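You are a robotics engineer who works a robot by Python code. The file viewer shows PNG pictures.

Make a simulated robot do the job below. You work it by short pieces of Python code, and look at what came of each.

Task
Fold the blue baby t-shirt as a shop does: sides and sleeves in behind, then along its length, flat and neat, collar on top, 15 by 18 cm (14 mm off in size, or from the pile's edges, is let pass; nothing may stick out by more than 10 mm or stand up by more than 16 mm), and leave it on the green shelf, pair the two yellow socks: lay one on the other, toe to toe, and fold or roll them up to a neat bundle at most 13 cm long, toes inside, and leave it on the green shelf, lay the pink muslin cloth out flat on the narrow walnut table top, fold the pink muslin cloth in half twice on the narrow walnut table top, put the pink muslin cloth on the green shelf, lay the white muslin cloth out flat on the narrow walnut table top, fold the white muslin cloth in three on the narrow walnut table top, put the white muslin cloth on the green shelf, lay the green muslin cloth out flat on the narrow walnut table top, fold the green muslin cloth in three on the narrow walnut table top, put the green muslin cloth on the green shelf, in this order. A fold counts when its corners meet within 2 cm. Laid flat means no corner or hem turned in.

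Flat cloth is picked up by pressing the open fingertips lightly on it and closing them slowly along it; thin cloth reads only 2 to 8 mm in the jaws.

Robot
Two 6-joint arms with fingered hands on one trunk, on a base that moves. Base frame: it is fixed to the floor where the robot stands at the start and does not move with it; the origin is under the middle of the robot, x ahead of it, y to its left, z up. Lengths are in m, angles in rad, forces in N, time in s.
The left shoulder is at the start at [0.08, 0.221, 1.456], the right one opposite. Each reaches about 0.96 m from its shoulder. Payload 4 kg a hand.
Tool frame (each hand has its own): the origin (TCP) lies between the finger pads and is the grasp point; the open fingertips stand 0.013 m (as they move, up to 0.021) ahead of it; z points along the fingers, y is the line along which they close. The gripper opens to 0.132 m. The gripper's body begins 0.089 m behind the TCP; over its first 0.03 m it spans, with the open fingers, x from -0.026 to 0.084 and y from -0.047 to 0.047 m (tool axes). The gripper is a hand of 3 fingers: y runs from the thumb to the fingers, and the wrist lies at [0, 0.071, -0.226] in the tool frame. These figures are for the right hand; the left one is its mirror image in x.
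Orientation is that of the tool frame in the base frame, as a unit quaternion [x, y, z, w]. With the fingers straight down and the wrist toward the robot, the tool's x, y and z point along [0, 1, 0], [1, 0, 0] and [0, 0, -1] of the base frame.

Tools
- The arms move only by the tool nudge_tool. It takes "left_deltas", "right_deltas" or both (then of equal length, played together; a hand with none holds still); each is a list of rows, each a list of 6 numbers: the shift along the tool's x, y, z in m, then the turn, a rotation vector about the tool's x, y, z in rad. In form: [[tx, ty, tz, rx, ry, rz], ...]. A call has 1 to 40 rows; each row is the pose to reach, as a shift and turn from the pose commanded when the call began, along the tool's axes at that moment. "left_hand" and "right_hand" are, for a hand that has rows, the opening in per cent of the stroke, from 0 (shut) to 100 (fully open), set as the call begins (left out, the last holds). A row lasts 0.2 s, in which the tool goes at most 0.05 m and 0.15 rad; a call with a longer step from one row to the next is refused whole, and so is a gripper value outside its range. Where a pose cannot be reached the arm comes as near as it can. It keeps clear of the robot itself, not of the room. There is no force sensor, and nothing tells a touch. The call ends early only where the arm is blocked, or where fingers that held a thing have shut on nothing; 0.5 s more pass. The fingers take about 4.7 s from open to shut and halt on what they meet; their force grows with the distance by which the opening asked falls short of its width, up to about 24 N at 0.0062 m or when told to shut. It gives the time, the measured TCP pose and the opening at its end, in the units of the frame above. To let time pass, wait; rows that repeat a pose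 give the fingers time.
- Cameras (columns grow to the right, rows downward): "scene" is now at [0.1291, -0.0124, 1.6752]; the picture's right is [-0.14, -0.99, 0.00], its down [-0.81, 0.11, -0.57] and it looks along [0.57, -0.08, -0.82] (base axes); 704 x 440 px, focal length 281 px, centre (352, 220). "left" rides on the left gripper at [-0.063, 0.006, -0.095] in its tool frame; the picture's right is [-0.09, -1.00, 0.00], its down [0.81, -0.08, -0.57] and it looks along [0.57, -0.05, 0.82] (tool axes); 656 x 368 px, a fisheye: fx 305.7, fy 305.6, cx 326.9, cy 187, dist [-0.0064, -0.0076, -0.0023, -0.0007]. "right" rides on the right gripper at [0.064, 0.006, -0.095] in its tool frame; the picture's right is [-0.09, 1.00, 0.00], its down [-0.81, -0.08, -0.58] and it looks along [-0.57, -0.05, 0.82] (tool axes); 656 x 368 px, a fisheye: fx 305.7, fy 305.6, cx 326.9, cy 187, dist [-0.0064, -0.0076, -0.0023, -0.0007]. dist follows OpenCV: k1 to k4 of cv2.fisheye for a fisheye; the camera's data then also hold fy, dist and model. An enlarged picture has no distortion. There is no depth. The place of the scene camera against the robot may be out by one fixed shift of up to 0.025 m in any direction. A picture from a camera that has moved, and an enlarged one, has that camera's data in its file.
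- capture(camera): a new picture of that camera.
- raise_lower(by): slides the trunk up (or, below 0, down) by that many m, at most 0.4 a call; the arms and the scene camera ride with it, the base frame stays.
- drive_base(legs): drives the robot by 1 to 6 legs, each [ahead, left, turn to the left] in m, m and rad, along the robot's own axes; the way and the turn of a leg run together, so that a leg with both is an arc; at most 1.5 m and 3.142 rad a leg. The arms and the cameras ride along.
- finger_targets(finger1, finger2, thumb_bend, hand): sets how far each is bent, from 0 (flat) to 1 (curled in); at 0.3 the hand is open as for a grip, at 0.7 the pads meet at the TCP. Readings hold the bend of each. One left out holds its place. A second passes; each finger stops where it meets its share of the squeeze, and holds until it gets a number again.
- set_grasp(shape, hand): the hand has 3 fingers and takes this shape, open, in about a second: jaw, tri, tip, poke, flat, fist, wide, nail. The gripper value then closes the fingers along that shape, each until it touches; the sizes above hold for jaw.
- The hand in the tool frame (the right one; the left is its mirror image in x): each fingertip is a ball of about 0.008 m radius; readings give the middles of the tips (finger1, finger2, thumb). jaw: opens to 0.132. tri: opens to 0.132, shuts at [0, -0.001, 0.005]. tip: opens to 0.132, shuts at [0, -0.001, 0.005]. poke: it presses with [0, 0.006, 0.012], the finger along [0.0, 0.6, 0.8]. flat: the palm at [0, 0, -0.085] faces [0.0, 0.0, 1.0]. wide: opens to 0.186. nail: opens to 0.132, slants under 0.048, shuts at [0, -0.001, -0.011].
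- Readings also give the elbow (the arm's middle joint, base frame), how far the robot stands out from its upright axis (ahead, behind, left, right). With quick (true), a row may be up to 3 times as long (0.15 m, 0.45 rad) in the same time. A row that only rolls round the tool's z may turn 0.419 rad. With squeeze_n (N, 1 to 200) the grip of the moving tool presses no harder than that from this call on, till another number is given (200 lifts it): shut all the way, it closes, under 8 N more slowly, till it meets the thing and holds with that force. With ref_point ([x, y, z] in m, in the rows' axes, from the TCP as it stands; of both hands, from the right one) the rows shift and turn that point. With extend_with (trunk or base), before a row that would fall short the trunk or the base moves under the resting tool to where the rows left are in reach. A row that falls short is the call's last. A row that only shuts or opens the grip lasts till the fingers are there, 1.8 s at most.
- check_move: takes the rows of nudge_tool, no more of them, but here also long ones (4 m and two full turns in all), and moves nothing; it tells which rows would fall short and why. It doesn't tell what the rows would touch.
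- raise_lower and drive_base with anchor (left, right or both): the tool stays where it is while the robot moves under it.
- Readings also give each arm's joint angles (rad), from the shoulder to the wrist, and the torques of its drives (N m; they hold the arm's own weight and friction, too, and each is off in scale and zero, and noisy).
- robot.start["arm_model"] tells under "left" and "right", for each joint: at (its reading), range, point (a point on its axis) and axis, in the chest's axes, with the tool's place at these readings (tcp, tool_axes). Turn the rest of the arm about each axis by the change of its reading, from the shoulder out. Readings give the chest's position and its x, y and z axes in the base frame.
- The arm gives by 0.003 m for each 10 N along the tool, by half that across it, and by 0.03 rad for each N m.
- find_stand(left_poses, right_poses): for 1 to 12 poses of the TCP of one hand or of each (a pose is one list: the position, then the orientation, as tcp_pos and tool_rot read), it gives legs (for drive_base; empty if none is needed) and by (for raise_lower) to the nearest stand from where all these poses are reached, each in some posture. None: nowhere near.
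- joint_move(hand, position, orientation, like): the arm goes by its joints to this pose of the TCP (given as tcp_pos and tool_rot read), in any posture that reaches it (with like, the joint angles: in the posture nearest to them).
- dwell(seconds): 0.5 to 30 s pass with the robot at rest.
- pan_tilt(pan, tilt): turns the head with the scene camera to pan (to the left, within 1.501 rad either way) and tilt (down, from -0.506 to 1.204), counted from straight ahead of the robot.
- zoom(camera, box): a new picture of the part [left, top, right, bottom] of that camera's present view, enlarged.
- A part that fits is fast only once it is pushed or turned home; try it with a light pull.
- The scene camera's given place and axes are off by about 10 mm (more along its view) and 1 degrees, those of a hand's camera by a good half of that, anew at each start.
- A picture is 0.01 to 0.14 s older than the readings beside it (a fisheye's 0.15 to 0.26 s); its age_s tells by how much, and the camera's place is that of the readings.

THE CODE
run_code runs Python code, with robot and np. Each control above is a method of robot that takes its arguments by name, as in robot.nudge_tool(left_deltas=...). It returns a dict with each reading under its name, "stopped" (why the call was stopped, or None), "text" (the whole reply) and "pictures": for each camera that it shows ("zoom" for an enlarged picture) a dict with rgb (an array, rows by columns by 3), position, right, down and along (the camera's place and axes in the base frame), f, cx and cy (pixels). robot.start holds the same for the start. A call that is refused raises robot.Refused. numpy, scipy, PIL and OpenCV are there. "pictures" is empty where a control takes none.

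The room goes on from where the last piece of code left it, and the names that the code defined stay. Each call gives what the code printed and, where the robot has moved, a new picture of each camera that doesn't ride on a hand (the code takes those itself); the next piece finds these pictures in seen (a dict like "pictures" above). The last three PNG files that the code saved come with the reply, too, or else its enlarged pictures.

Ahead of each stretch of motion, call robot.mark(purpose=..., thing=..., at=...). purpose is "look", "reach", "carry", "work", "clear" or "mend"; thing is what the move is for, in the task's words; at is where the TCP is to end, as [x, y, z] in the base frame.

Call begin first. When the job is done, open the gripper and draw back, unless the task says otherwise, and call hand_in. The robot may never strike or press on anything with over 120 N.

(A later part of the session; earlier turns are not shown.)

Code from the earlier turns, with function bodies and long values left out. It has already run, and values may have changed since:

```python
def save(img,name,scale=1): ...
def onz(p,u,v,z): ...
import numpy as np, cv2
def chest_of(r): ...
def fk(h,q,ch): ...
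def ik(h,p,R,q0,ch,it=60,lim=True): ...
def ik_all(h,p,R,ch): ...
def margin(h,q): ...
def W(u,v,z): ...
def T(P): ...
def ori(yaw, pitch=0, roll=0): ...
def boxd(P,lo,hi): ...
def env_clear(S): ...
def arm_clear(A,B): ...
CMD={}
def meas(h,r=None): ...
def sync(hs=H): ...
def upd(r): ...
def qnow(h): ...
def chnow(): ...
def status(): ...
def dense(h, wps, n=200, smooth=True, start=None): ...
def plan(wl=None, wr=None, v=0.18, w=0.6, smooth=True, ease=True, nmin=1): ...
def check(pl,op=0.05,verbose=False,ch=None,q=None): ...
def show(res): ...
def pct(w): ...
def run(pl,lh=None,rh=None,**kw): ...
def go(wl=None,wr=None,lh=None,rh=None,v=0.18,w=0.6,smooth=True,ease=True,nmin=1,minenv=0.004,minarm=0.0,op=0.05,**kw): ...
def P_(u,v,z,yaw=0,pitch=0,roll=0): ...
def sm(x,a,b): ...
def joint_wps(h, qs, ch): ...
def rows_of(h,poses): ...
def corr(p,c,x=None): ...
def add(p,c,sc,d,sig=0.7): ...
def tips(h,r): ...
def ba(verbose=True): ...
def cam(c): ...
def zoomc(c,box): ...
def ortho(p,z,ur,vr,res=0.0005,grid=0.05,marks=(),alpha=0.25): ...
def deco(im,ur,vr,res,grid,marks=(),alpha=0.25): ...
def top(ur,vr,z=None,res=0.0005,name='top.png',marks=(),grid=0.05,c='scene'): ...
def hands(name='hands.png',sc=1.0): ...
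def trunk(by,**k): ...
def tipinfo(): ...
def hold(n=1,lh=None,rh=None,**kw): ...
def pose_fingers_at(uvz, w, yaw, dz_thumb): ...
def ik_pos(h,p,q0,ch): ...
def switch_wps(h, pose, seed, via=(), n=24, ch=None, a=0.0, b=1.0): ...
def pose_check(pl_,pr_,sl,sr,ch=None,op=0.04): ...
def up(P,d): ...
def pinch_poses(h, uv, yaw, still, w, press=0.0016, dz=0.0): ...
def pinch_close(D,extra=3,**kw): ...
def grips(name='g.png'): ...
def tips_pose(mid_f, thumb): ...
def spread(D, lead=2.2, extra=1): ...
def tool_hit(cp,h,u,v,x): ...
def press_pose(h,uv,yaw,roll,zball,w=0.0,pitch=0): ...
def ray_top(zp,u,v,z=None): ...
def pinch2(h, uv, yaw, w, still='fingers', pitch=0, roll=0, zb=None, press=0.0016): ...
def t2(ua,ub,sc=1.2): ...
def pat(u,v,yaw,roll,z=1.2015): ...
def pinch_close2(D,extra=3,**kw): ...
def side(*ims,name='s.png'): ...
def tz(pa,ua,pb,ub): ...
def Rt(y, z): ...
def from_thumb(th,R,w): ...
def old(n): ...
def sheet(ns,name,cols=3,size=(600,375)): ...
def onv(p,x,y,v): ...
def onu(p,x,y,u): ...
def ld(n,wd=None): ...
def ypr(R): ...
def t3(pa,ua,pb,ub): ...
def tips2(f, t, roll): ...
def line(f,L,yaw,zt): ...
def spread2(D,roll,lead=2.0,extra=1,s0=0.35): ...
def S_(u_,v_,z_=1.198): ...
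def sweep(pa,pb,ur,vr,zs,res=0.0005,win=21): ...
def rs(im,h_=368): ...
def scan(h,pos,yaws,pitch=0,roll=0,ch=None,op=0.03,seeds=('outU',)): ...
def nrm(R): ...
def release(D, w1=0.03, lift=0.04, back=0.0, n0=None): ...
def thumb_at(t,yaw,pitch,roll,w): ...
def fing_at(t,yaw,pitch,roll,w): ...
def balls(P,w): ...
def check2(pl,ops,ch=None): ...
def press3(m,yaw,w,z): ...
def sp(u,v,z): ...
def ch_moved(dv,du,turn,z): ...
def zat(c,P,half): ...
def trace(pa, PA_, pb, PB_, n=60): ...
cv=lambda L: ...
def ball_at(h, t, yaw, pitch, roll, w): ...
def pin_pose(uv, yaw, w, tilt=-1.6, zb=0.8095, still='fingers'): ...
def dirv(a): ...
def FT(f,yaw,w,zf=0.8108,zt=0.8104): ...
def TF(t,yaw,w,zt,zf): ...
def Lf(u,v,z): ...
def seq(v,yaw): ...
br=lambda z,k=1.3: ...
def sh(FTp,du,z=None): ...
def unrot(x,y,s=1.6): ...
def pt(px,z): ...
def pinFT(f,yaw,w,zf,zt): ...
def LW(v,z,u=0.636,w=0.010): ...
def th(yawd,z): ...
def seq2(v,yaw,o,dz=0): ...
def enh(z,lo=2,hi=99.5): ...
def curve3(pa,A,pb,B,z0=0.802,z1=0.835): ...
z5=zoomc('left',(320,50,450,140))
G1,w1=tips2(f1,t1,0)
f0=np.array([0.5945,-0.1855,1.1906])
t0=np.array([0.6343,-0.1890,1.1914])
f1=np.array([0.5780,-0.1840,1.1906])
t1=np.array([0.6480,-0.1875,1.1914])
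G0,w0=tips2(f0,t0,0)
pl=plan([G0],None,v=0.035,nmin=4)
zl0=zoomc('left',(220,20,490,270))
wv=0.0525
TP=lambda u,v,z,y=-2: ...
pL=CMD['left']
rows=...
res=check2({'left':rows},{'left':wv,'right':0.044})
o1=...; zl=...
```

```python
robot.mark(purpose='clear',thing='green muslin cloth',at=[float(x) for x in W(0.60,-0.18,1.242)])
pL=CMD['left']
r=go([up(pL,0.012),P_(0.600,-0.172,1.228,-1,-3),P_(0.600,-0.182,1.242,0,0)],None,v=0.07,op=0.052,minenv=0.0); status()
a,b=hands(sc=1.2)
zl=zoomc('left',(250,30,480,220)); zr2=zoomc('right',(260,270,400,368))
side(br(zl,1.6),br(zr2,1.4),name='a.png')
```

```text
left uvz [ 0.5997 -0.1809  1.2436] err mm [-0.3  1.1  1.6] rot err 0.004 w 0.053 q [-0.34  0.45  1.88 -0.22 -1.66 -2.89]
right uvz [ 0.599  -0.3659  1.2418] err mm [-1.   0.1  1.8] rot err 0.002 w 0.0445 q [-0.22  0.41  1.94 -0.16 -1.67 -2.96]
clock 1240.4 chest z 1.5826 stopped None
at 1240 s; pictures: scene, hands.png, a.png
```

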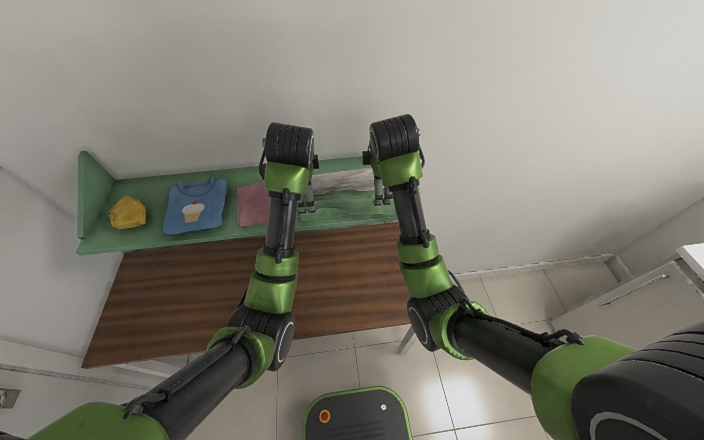

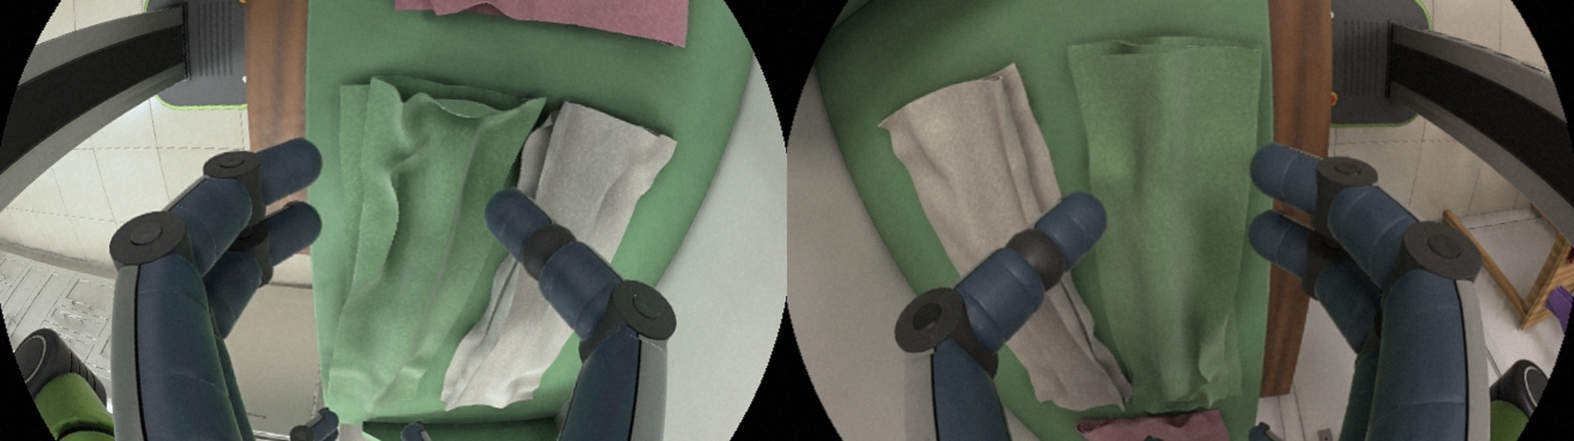

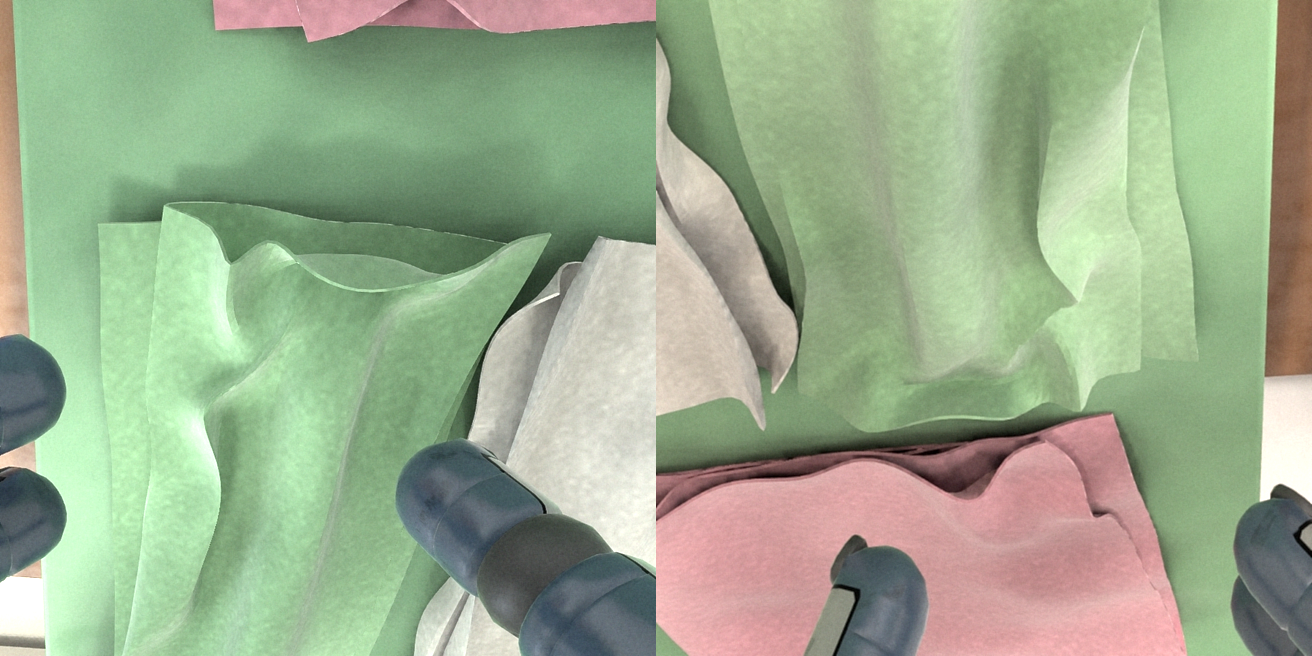

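```python
print('near',*t3(zl,(99,223),zr2,(1198-656,360)));print('crest',*t3(zl,(164,205),zr2,(1141-656,371)));print('far',*t3(zl,(551,234),zr2,(799-656,392)))
A_=[(164,205),(185,213),(210,228),(222,250),(231,264),(250,248),(270,242),(295,257),(320,277),(350,289),(380,291),(420,284),(460,273),(490,256),(520,238),(551,234)]
B_=[(x-656,y) for x,y in [(1141,371),(1115,374),(1098,380),(1088,395),(1082,411),(1068,406),(1050,404),(1035,411),(1005,419),(950,416),(920,421),(890,430),(865,431),(850,422),(835,402),(799,392)]]
C=curve3(zl,A_,zr2,B_,1.183,1.212); s=np.r_[0,np.cumsum(np.linalg.norm(np.diff(C[:,:3],axis=0),axis=1))]
print(np.round(np.c_[C,s[-1]-s],4))
wl_=zoomc('left',(425,65,575,165)); wr_=zoomc('right',(65,40,205,130))
wl2=zoomc('left',(360,290,460,350)); wr2=zoomc('right',(195,290,295,350))
side(br(wl_,1.3),br(wr2,1.3),name='a.png'); side(br(wr_,1.2),br(wl2,1.0),name='b.png')
```

```text
near [ 0.5722 -0.1566  1.1891] 0.0
crest [ 0.5847 -0.1522  1.1884] 0.1
far [ 0.6619 -0.1505  1.1878] 0.1
[[ 0.5847 -0.1522  1.1884  0.2311  0.0935]
 [ 0.5889 -0.1531  1.1892  0.1897  0.0892]
 [ 0.594  -0.155   1.1912  0.1385  0.0834]
 [ 0.5966 -0.1577  1.1958  0.1638  0.0775]
 [ 0.5984 -0.1591  1.1996  0.1534  0.0731]
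 [ 0.6018 -0.1565  1.197   0.4303  0.0681]
 [ 0.6055 -0.1552  1.1962  0.1749  0.0641]
 [ 0.6103 -0.1569  1.1986  0.426   0.0585]
 [ 0.6153 -0.1596  1.2006  0.0636  0.0524]
 [ 0.6214 -0.1612  1.2008  0.3546  0.0461]
 [ 0.6273 -0.1612  1.2004  0.0972  0.0402]
 [ 0.6345 -0.1591  1.2004  0.1085  0.0327]
 [ 0.6417 -0.1565  1.2     0.3811  0.0251]
 [ 0.6473 -0.1535  1.1974  0.0678  0.0181]
 [ 0.655  -0.1513  1.1902  0.1844  0.0074]
 [ 0.662  -0.1505  1.1878  1.0411  0.    ]]
at 1240 s; pictures: a.png, b.png
```

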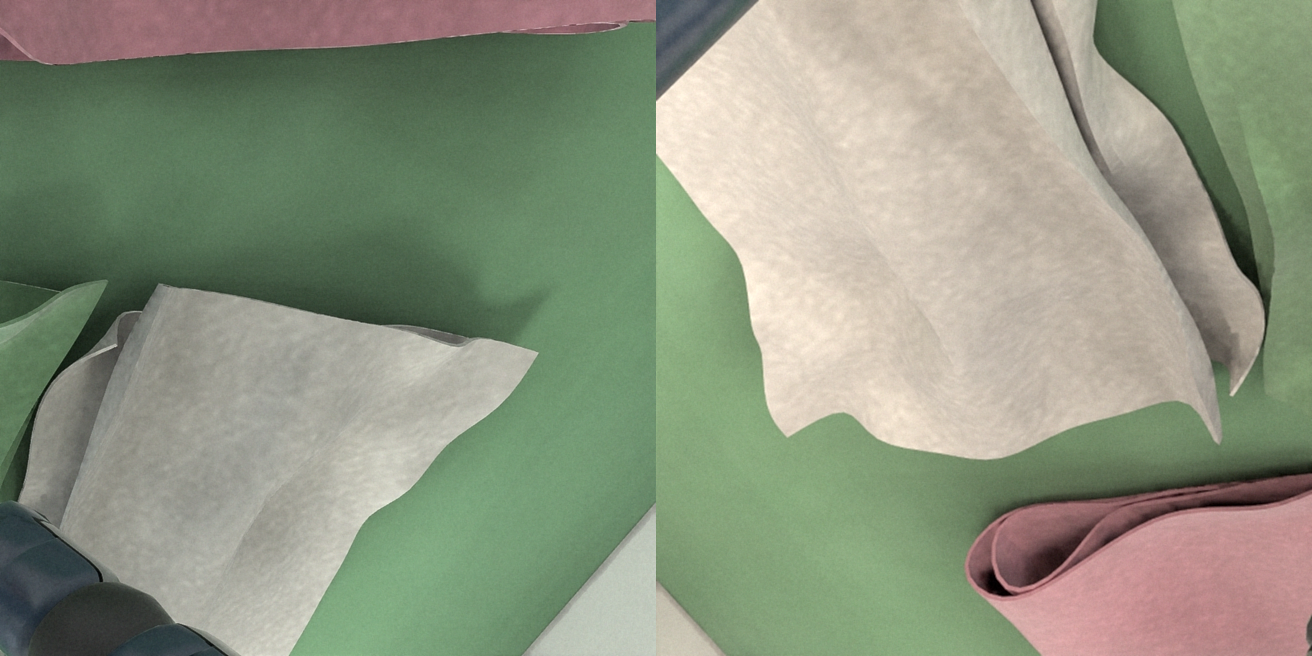

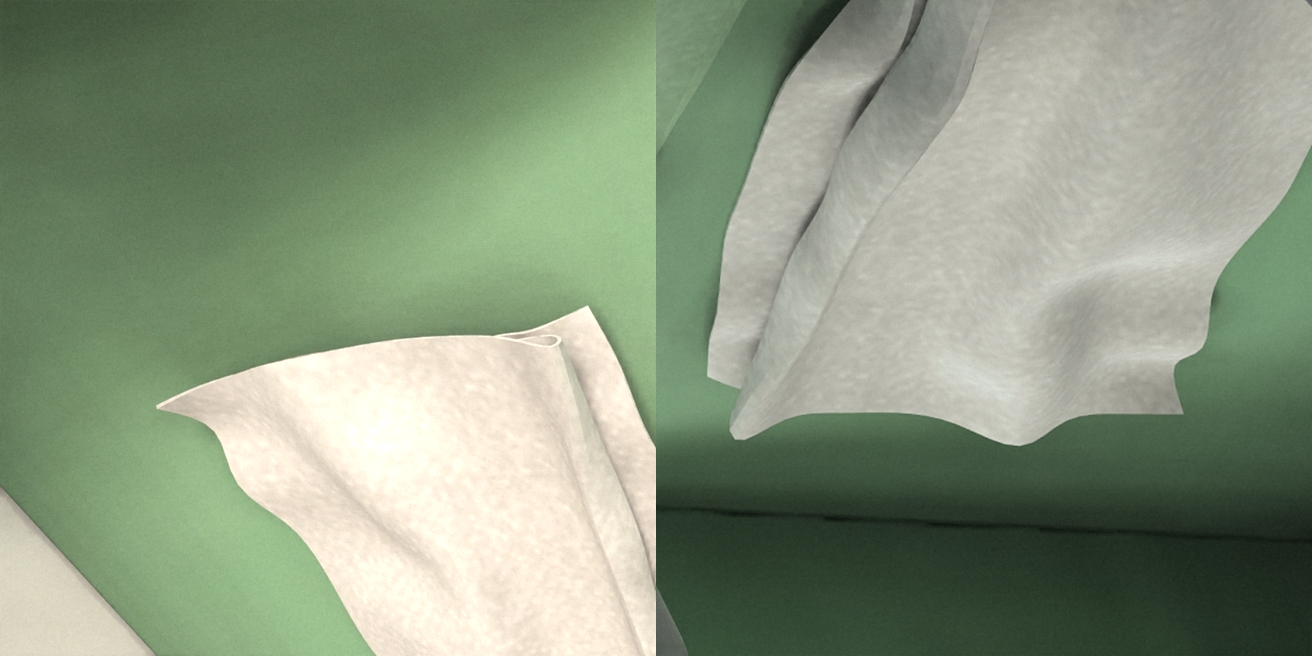

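```python
print('L crest',*t3(wl_,(160,284),wr2,(1218-656,443)));print('L far',*t3(wl_,(538,352),wr2,(788-656,437)));print('L near',*t3(wl_,(115,346),wr2,(1233-656,396)))
A_=[(160,284),(200,290),(240,296),(280,304),(320,313),(360,322),(400,331),(440,342),(460,345),(480,339),(510,345),(538,352)]
B_=[(x-656,y) for x,y in [(1218,443),(1205,420),(1185,402),(1150,405),(1100,420),(1050,440),(1000,459),(950,456),(890,444),(865,425),(845,412),(820,418),(788,437)]]
C=curve3(wl_,A_,wr2,B_,1.183,1.215); s=np.r_[0,np.cumsum(np.linalg.norm(np.diff(C[:,:3],axis=0),axis=1))]; print(np.round(np.c_[C,s[-1]-s],4))
print('R crest',*t3(wr_,(561,342),wl2,(738-656,438)));print('R far',*t3(wr_,(157,406),wl2,(1183-656,414)));print('R near',*t3(wr_,(588,306),wl2,(708-656,376)))
A_=[(561,342),(540,345),(500,337),(450,335),(400,338),(350,345),(300,356),(250,370),(200,386),(157,406)]
B_=[(x-656,y) for x,y in [(738,438),(765,428),(800,414),(870,412),(930,417),(985,438),(1020,445),(1060,423),(1090,415),(1183,414)]]
C=curve3(wr_,A_,wl2,B_,1.183,1.215); s=np.r_[0,np.cumsum(np.linalg.norm(np.diff(C[:,:3],axis=0),axis=1))]; print(np.round(np.c_[C,s[-1]-s],4))
```

```text
L crest [ 0.6689 -0.1488  1.1945] 0.6
L far [ 0.7447 -0.1542  1.1926] 0.4
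L near [ 0.6648 -0.1606  1.1932] 0.2
[[ 0.6683 -0.1487  1.1944  7.7487  0.0826]
 [ 0.6793 -0.1503  1.1884  0.1643  0.0699]
 [ 0.6865 -0.1504  1.1896  0.1695  0.0627]
 [ 0.6931 -0.1506  1.1916  0.3035  0.0557]
 [ 0.6995 -0.151   1.194   0.5289  0.0489]
 [ 0.7057 -0.1513  1.1964  0.2208  0.0422]
 [ 0.714  -0.1522  1.1962  0.2045  0.0339]
 [ 0.7237 -0.1537  1.1948  0.1634  0.024 ]
 [ 0.7311 -0.1547  1.1912  0.0608  0.0156]
 [ 0.7367 -0.1539  1.1886  0.2768  0.0094]
 [ 0.7414 -0.154   1.1904  0.5077  0.0044]
 [ 0.7451 -0.1542  1.1928  5.1362  0.    ]]
R crest [ 0.664  -0.4096  1.1978] 1.0
R far [ 0.7483 -0.407   1.1914] 0.0
R near [ 0.6618 -0.4136  1.1855] 0.1
[[ 0.663  -0.4097  1.1976 11.7617  0.088 ]
 [ 0.6669 -0.4096  1.1976  0.2927  0.0841]
 [ 0.6758 -0.4112  1.1934  0.0262  0.0741]
 [ 0.6858 -0.4124  1.1916  0.2407  0.0639]
 [ 0.6955 -0.4129  1.191   0.234   0.0541]
 [ 0.7045 -0.4129  1.192   0.1634  0.0451]
 [ 0.7123 -0.4125  1.1948  0.2902  0.0368]
 [ 0.7248 -0.4111  1.1928  0.1322  0.0241]
 [ 0.7381 -0.4093  1.1908  0.5342  0.0105]
 [ 0.7483 -0.407   1.1914  0.2945  0.    ]]
at 1240 s; pictures: none, as the robot has not moved
```

```python
wl=[P_(0.53,-0.16,1.245,2,6),P_(0.43,-0.11,1.20,8,22)]
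wr=[P_(0.53,-0.368,1.245,-2,6),P_(0.43,-0.385,1.20,-4,22)]
pl=plan(wl,wr,v=0.08,w=0.4,nmin=14); res=check2(pl,{'left':0.132,'right':0.132})
if res[0]<0.003 and res[1]>0.008 and res[2]>0.01:
    robot.mark(purpose='clear',thing='green muslin cloth',at=[float(x) for x in W(0.43,-0.25,1.20)])
    r=run(pl,0.132,0.132); status()
    zs=top((0.52,0.83),(-0.52,0.50),z=1.186,res=0.0007)
```

```text
ik 0.0 mar 0.04 (0.03, 'cam', 'brR', 'right', 0) (0.075, 'wrist', 'wrist', 0) 15 {'left': [-0.45, -0.31, 2.5, -0.5, -1.23, -2.62], 'right': [-0.41, -0.33, 2.52, -0.44, -1.19, -2.71]}
left uvz [ 0.4289 -0.1097  1.2014] err mm [-1.1  0.3  1.4] rot err 0.003 w 0.1309 q [-0.45 -0.31  2.51 -0.5  -1.24 -2.62]
right uvz [ 0.4286 -0.385   1.2015] err mm [-1.4  0.   1.5] rot err 0.002 w 0.1315 q [-0.41 -0.33  2.52 -0.44 -1.2  -2.71]
clock 1244.3 chest z 1.5827 stopped None
at 1244 s; pictures: scene, top.png
```

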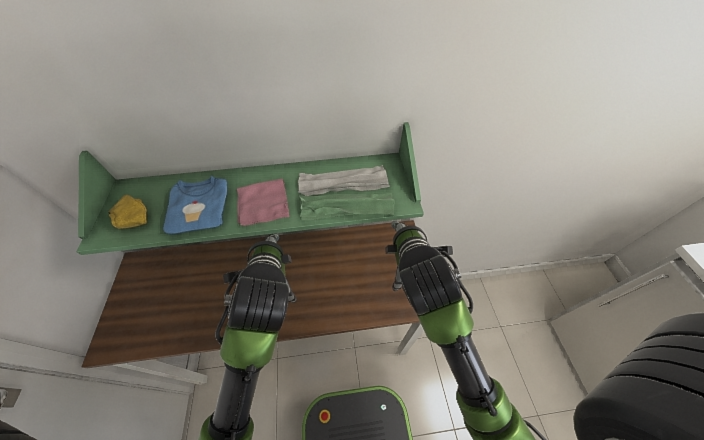

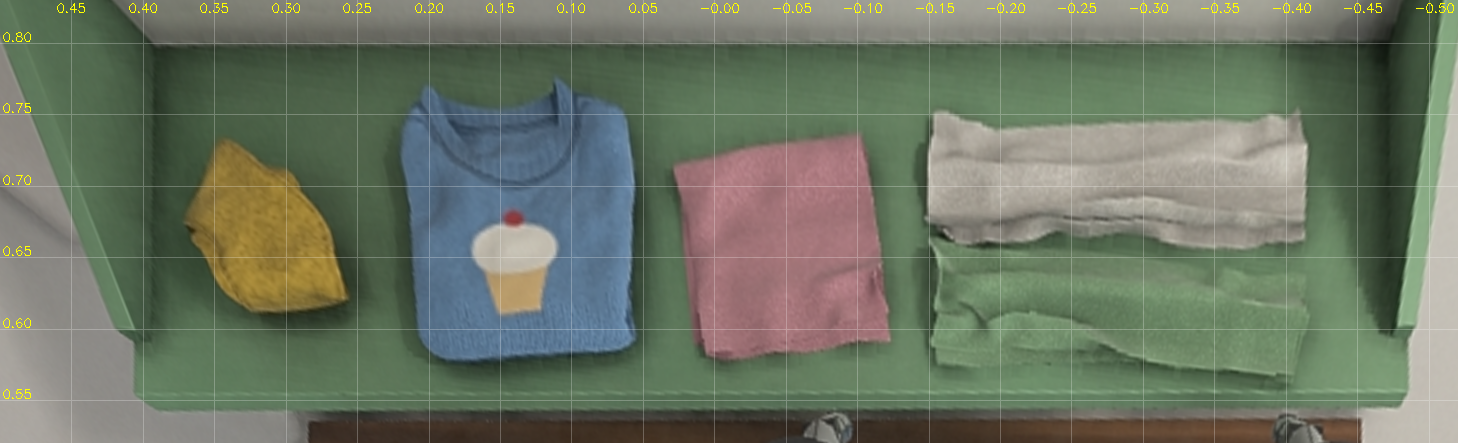

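```python
tipinfo()
z1=zoomc('scene',(95,165,240,250)); z2=zoomc('scene',(228,155,408,240))
save(br(z1,1.3),'a.png',1.8); save(br(z2,1.3),'b.png',1.8)
wl=[P_(0.385,-0.09,1.14,8,26)]; wr=[P_(0.385,-0.40,1.14,-4,26)]
pl=plan(wl,wr,v=0.1,w=0.4); res=check2(pl,{'left':0.132,'right':0.132})
```

```text
left tips uvz [[0.3606, -0.1083, 1.1688], [0.3633, -0.132, 1.1695], [0.4992, -0.0993, 1.2255]] bend [0.3, 0.3, 0.3] tq [0.78, 3.14, -0.21, 8.25, -0.36, 0.67, -0.08]
right tips uvz [[0.3617, -0.3923, 1.1685], [0.3624, -0.3685, 1.17], [0.4992, -0.39, 1.2255]] bend [0.3, 0.3, 0.3] tq [-0.49, 3.99, 0.12, 8.1, -0.38, 0.62, -0.19]
ik 0.0 mar 0.06 (0.078, 'thumb', 'shelf', 'left', 0) (0.156, 'wrist', 'wrist', 0) 6 {'left': [-0.48, -0.58, 2.45, -0.68, -0.91, -2.36], 'right': [-0.46, -0.6, 2.45, -0.63, -0.87, -2.44]}
at 1244 s; pictures: a.png, b.png
```

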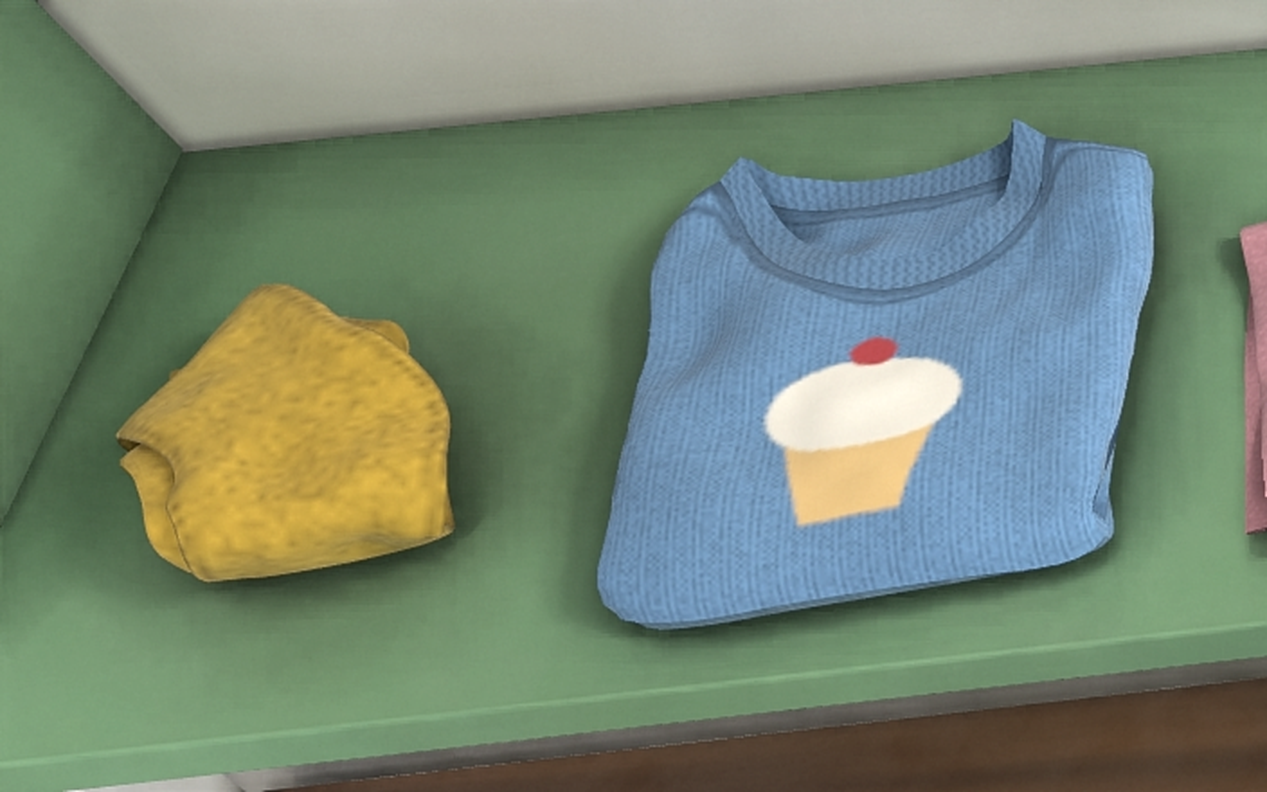

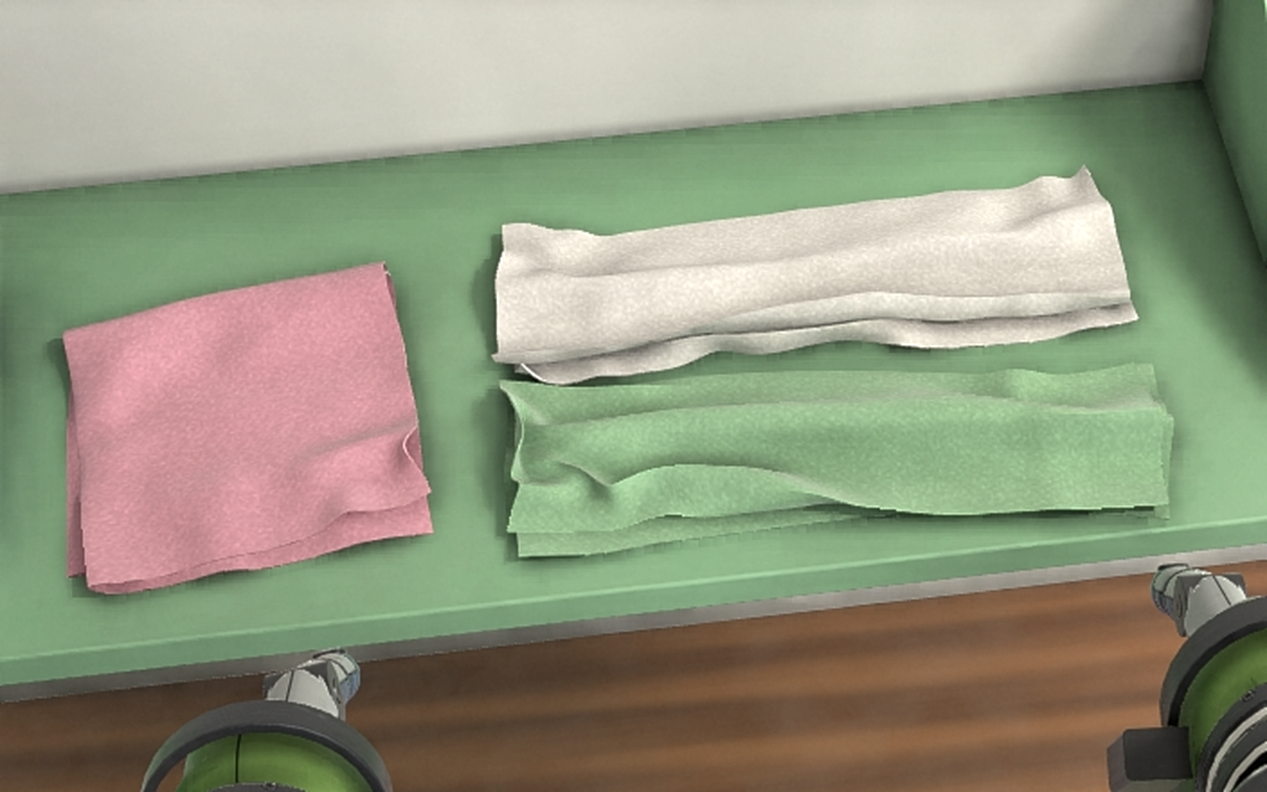

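```python
robot.mark(purpose='clear',thing='green muslin cloth',at=[float(x) for x in W(0.385,-0.245,1.14)])
r=run(pl); status()
zs=top((0.52,0.83),(-0.52,0.45),z=1.186,res=0.0007)
```

```text
left uvz [ 0.384  -0.0905  1.1409] err mm [-1.  -0.5  0.9] rot err 0.004 w 0.1309 q [-0.49 -0.59  2.46 -0.69 -0.92 -2.34]
right uvz [ 0.3844 -0.3995  1.141 ] err mm [-0.6  0.5  1. ] rot err 0.004 w 0.1315 q [-0.47 -0.6   2.46 -0.65 -0.87 -2.42]
clock 1246.7 chest z 1.5827 stopped None
at 1247 s; pictures: scene, top.png
```

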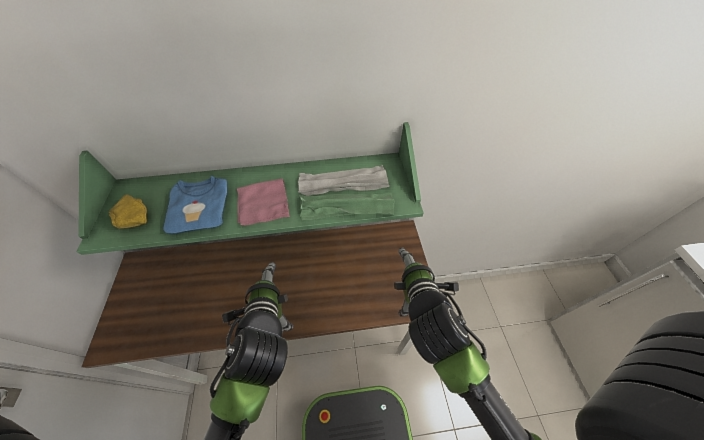

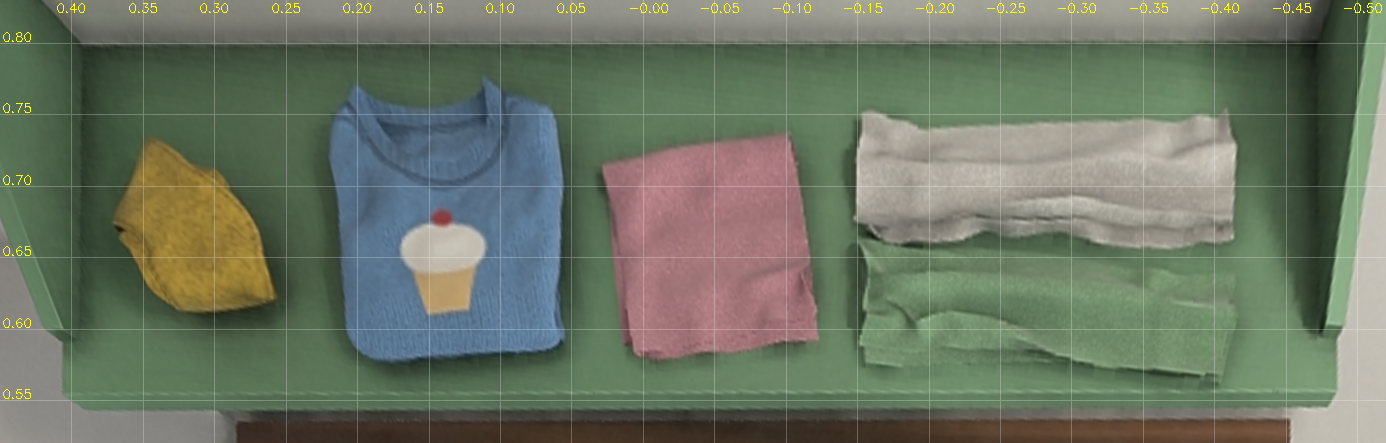

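Request:
hand_in()

```text
Handed in.
```

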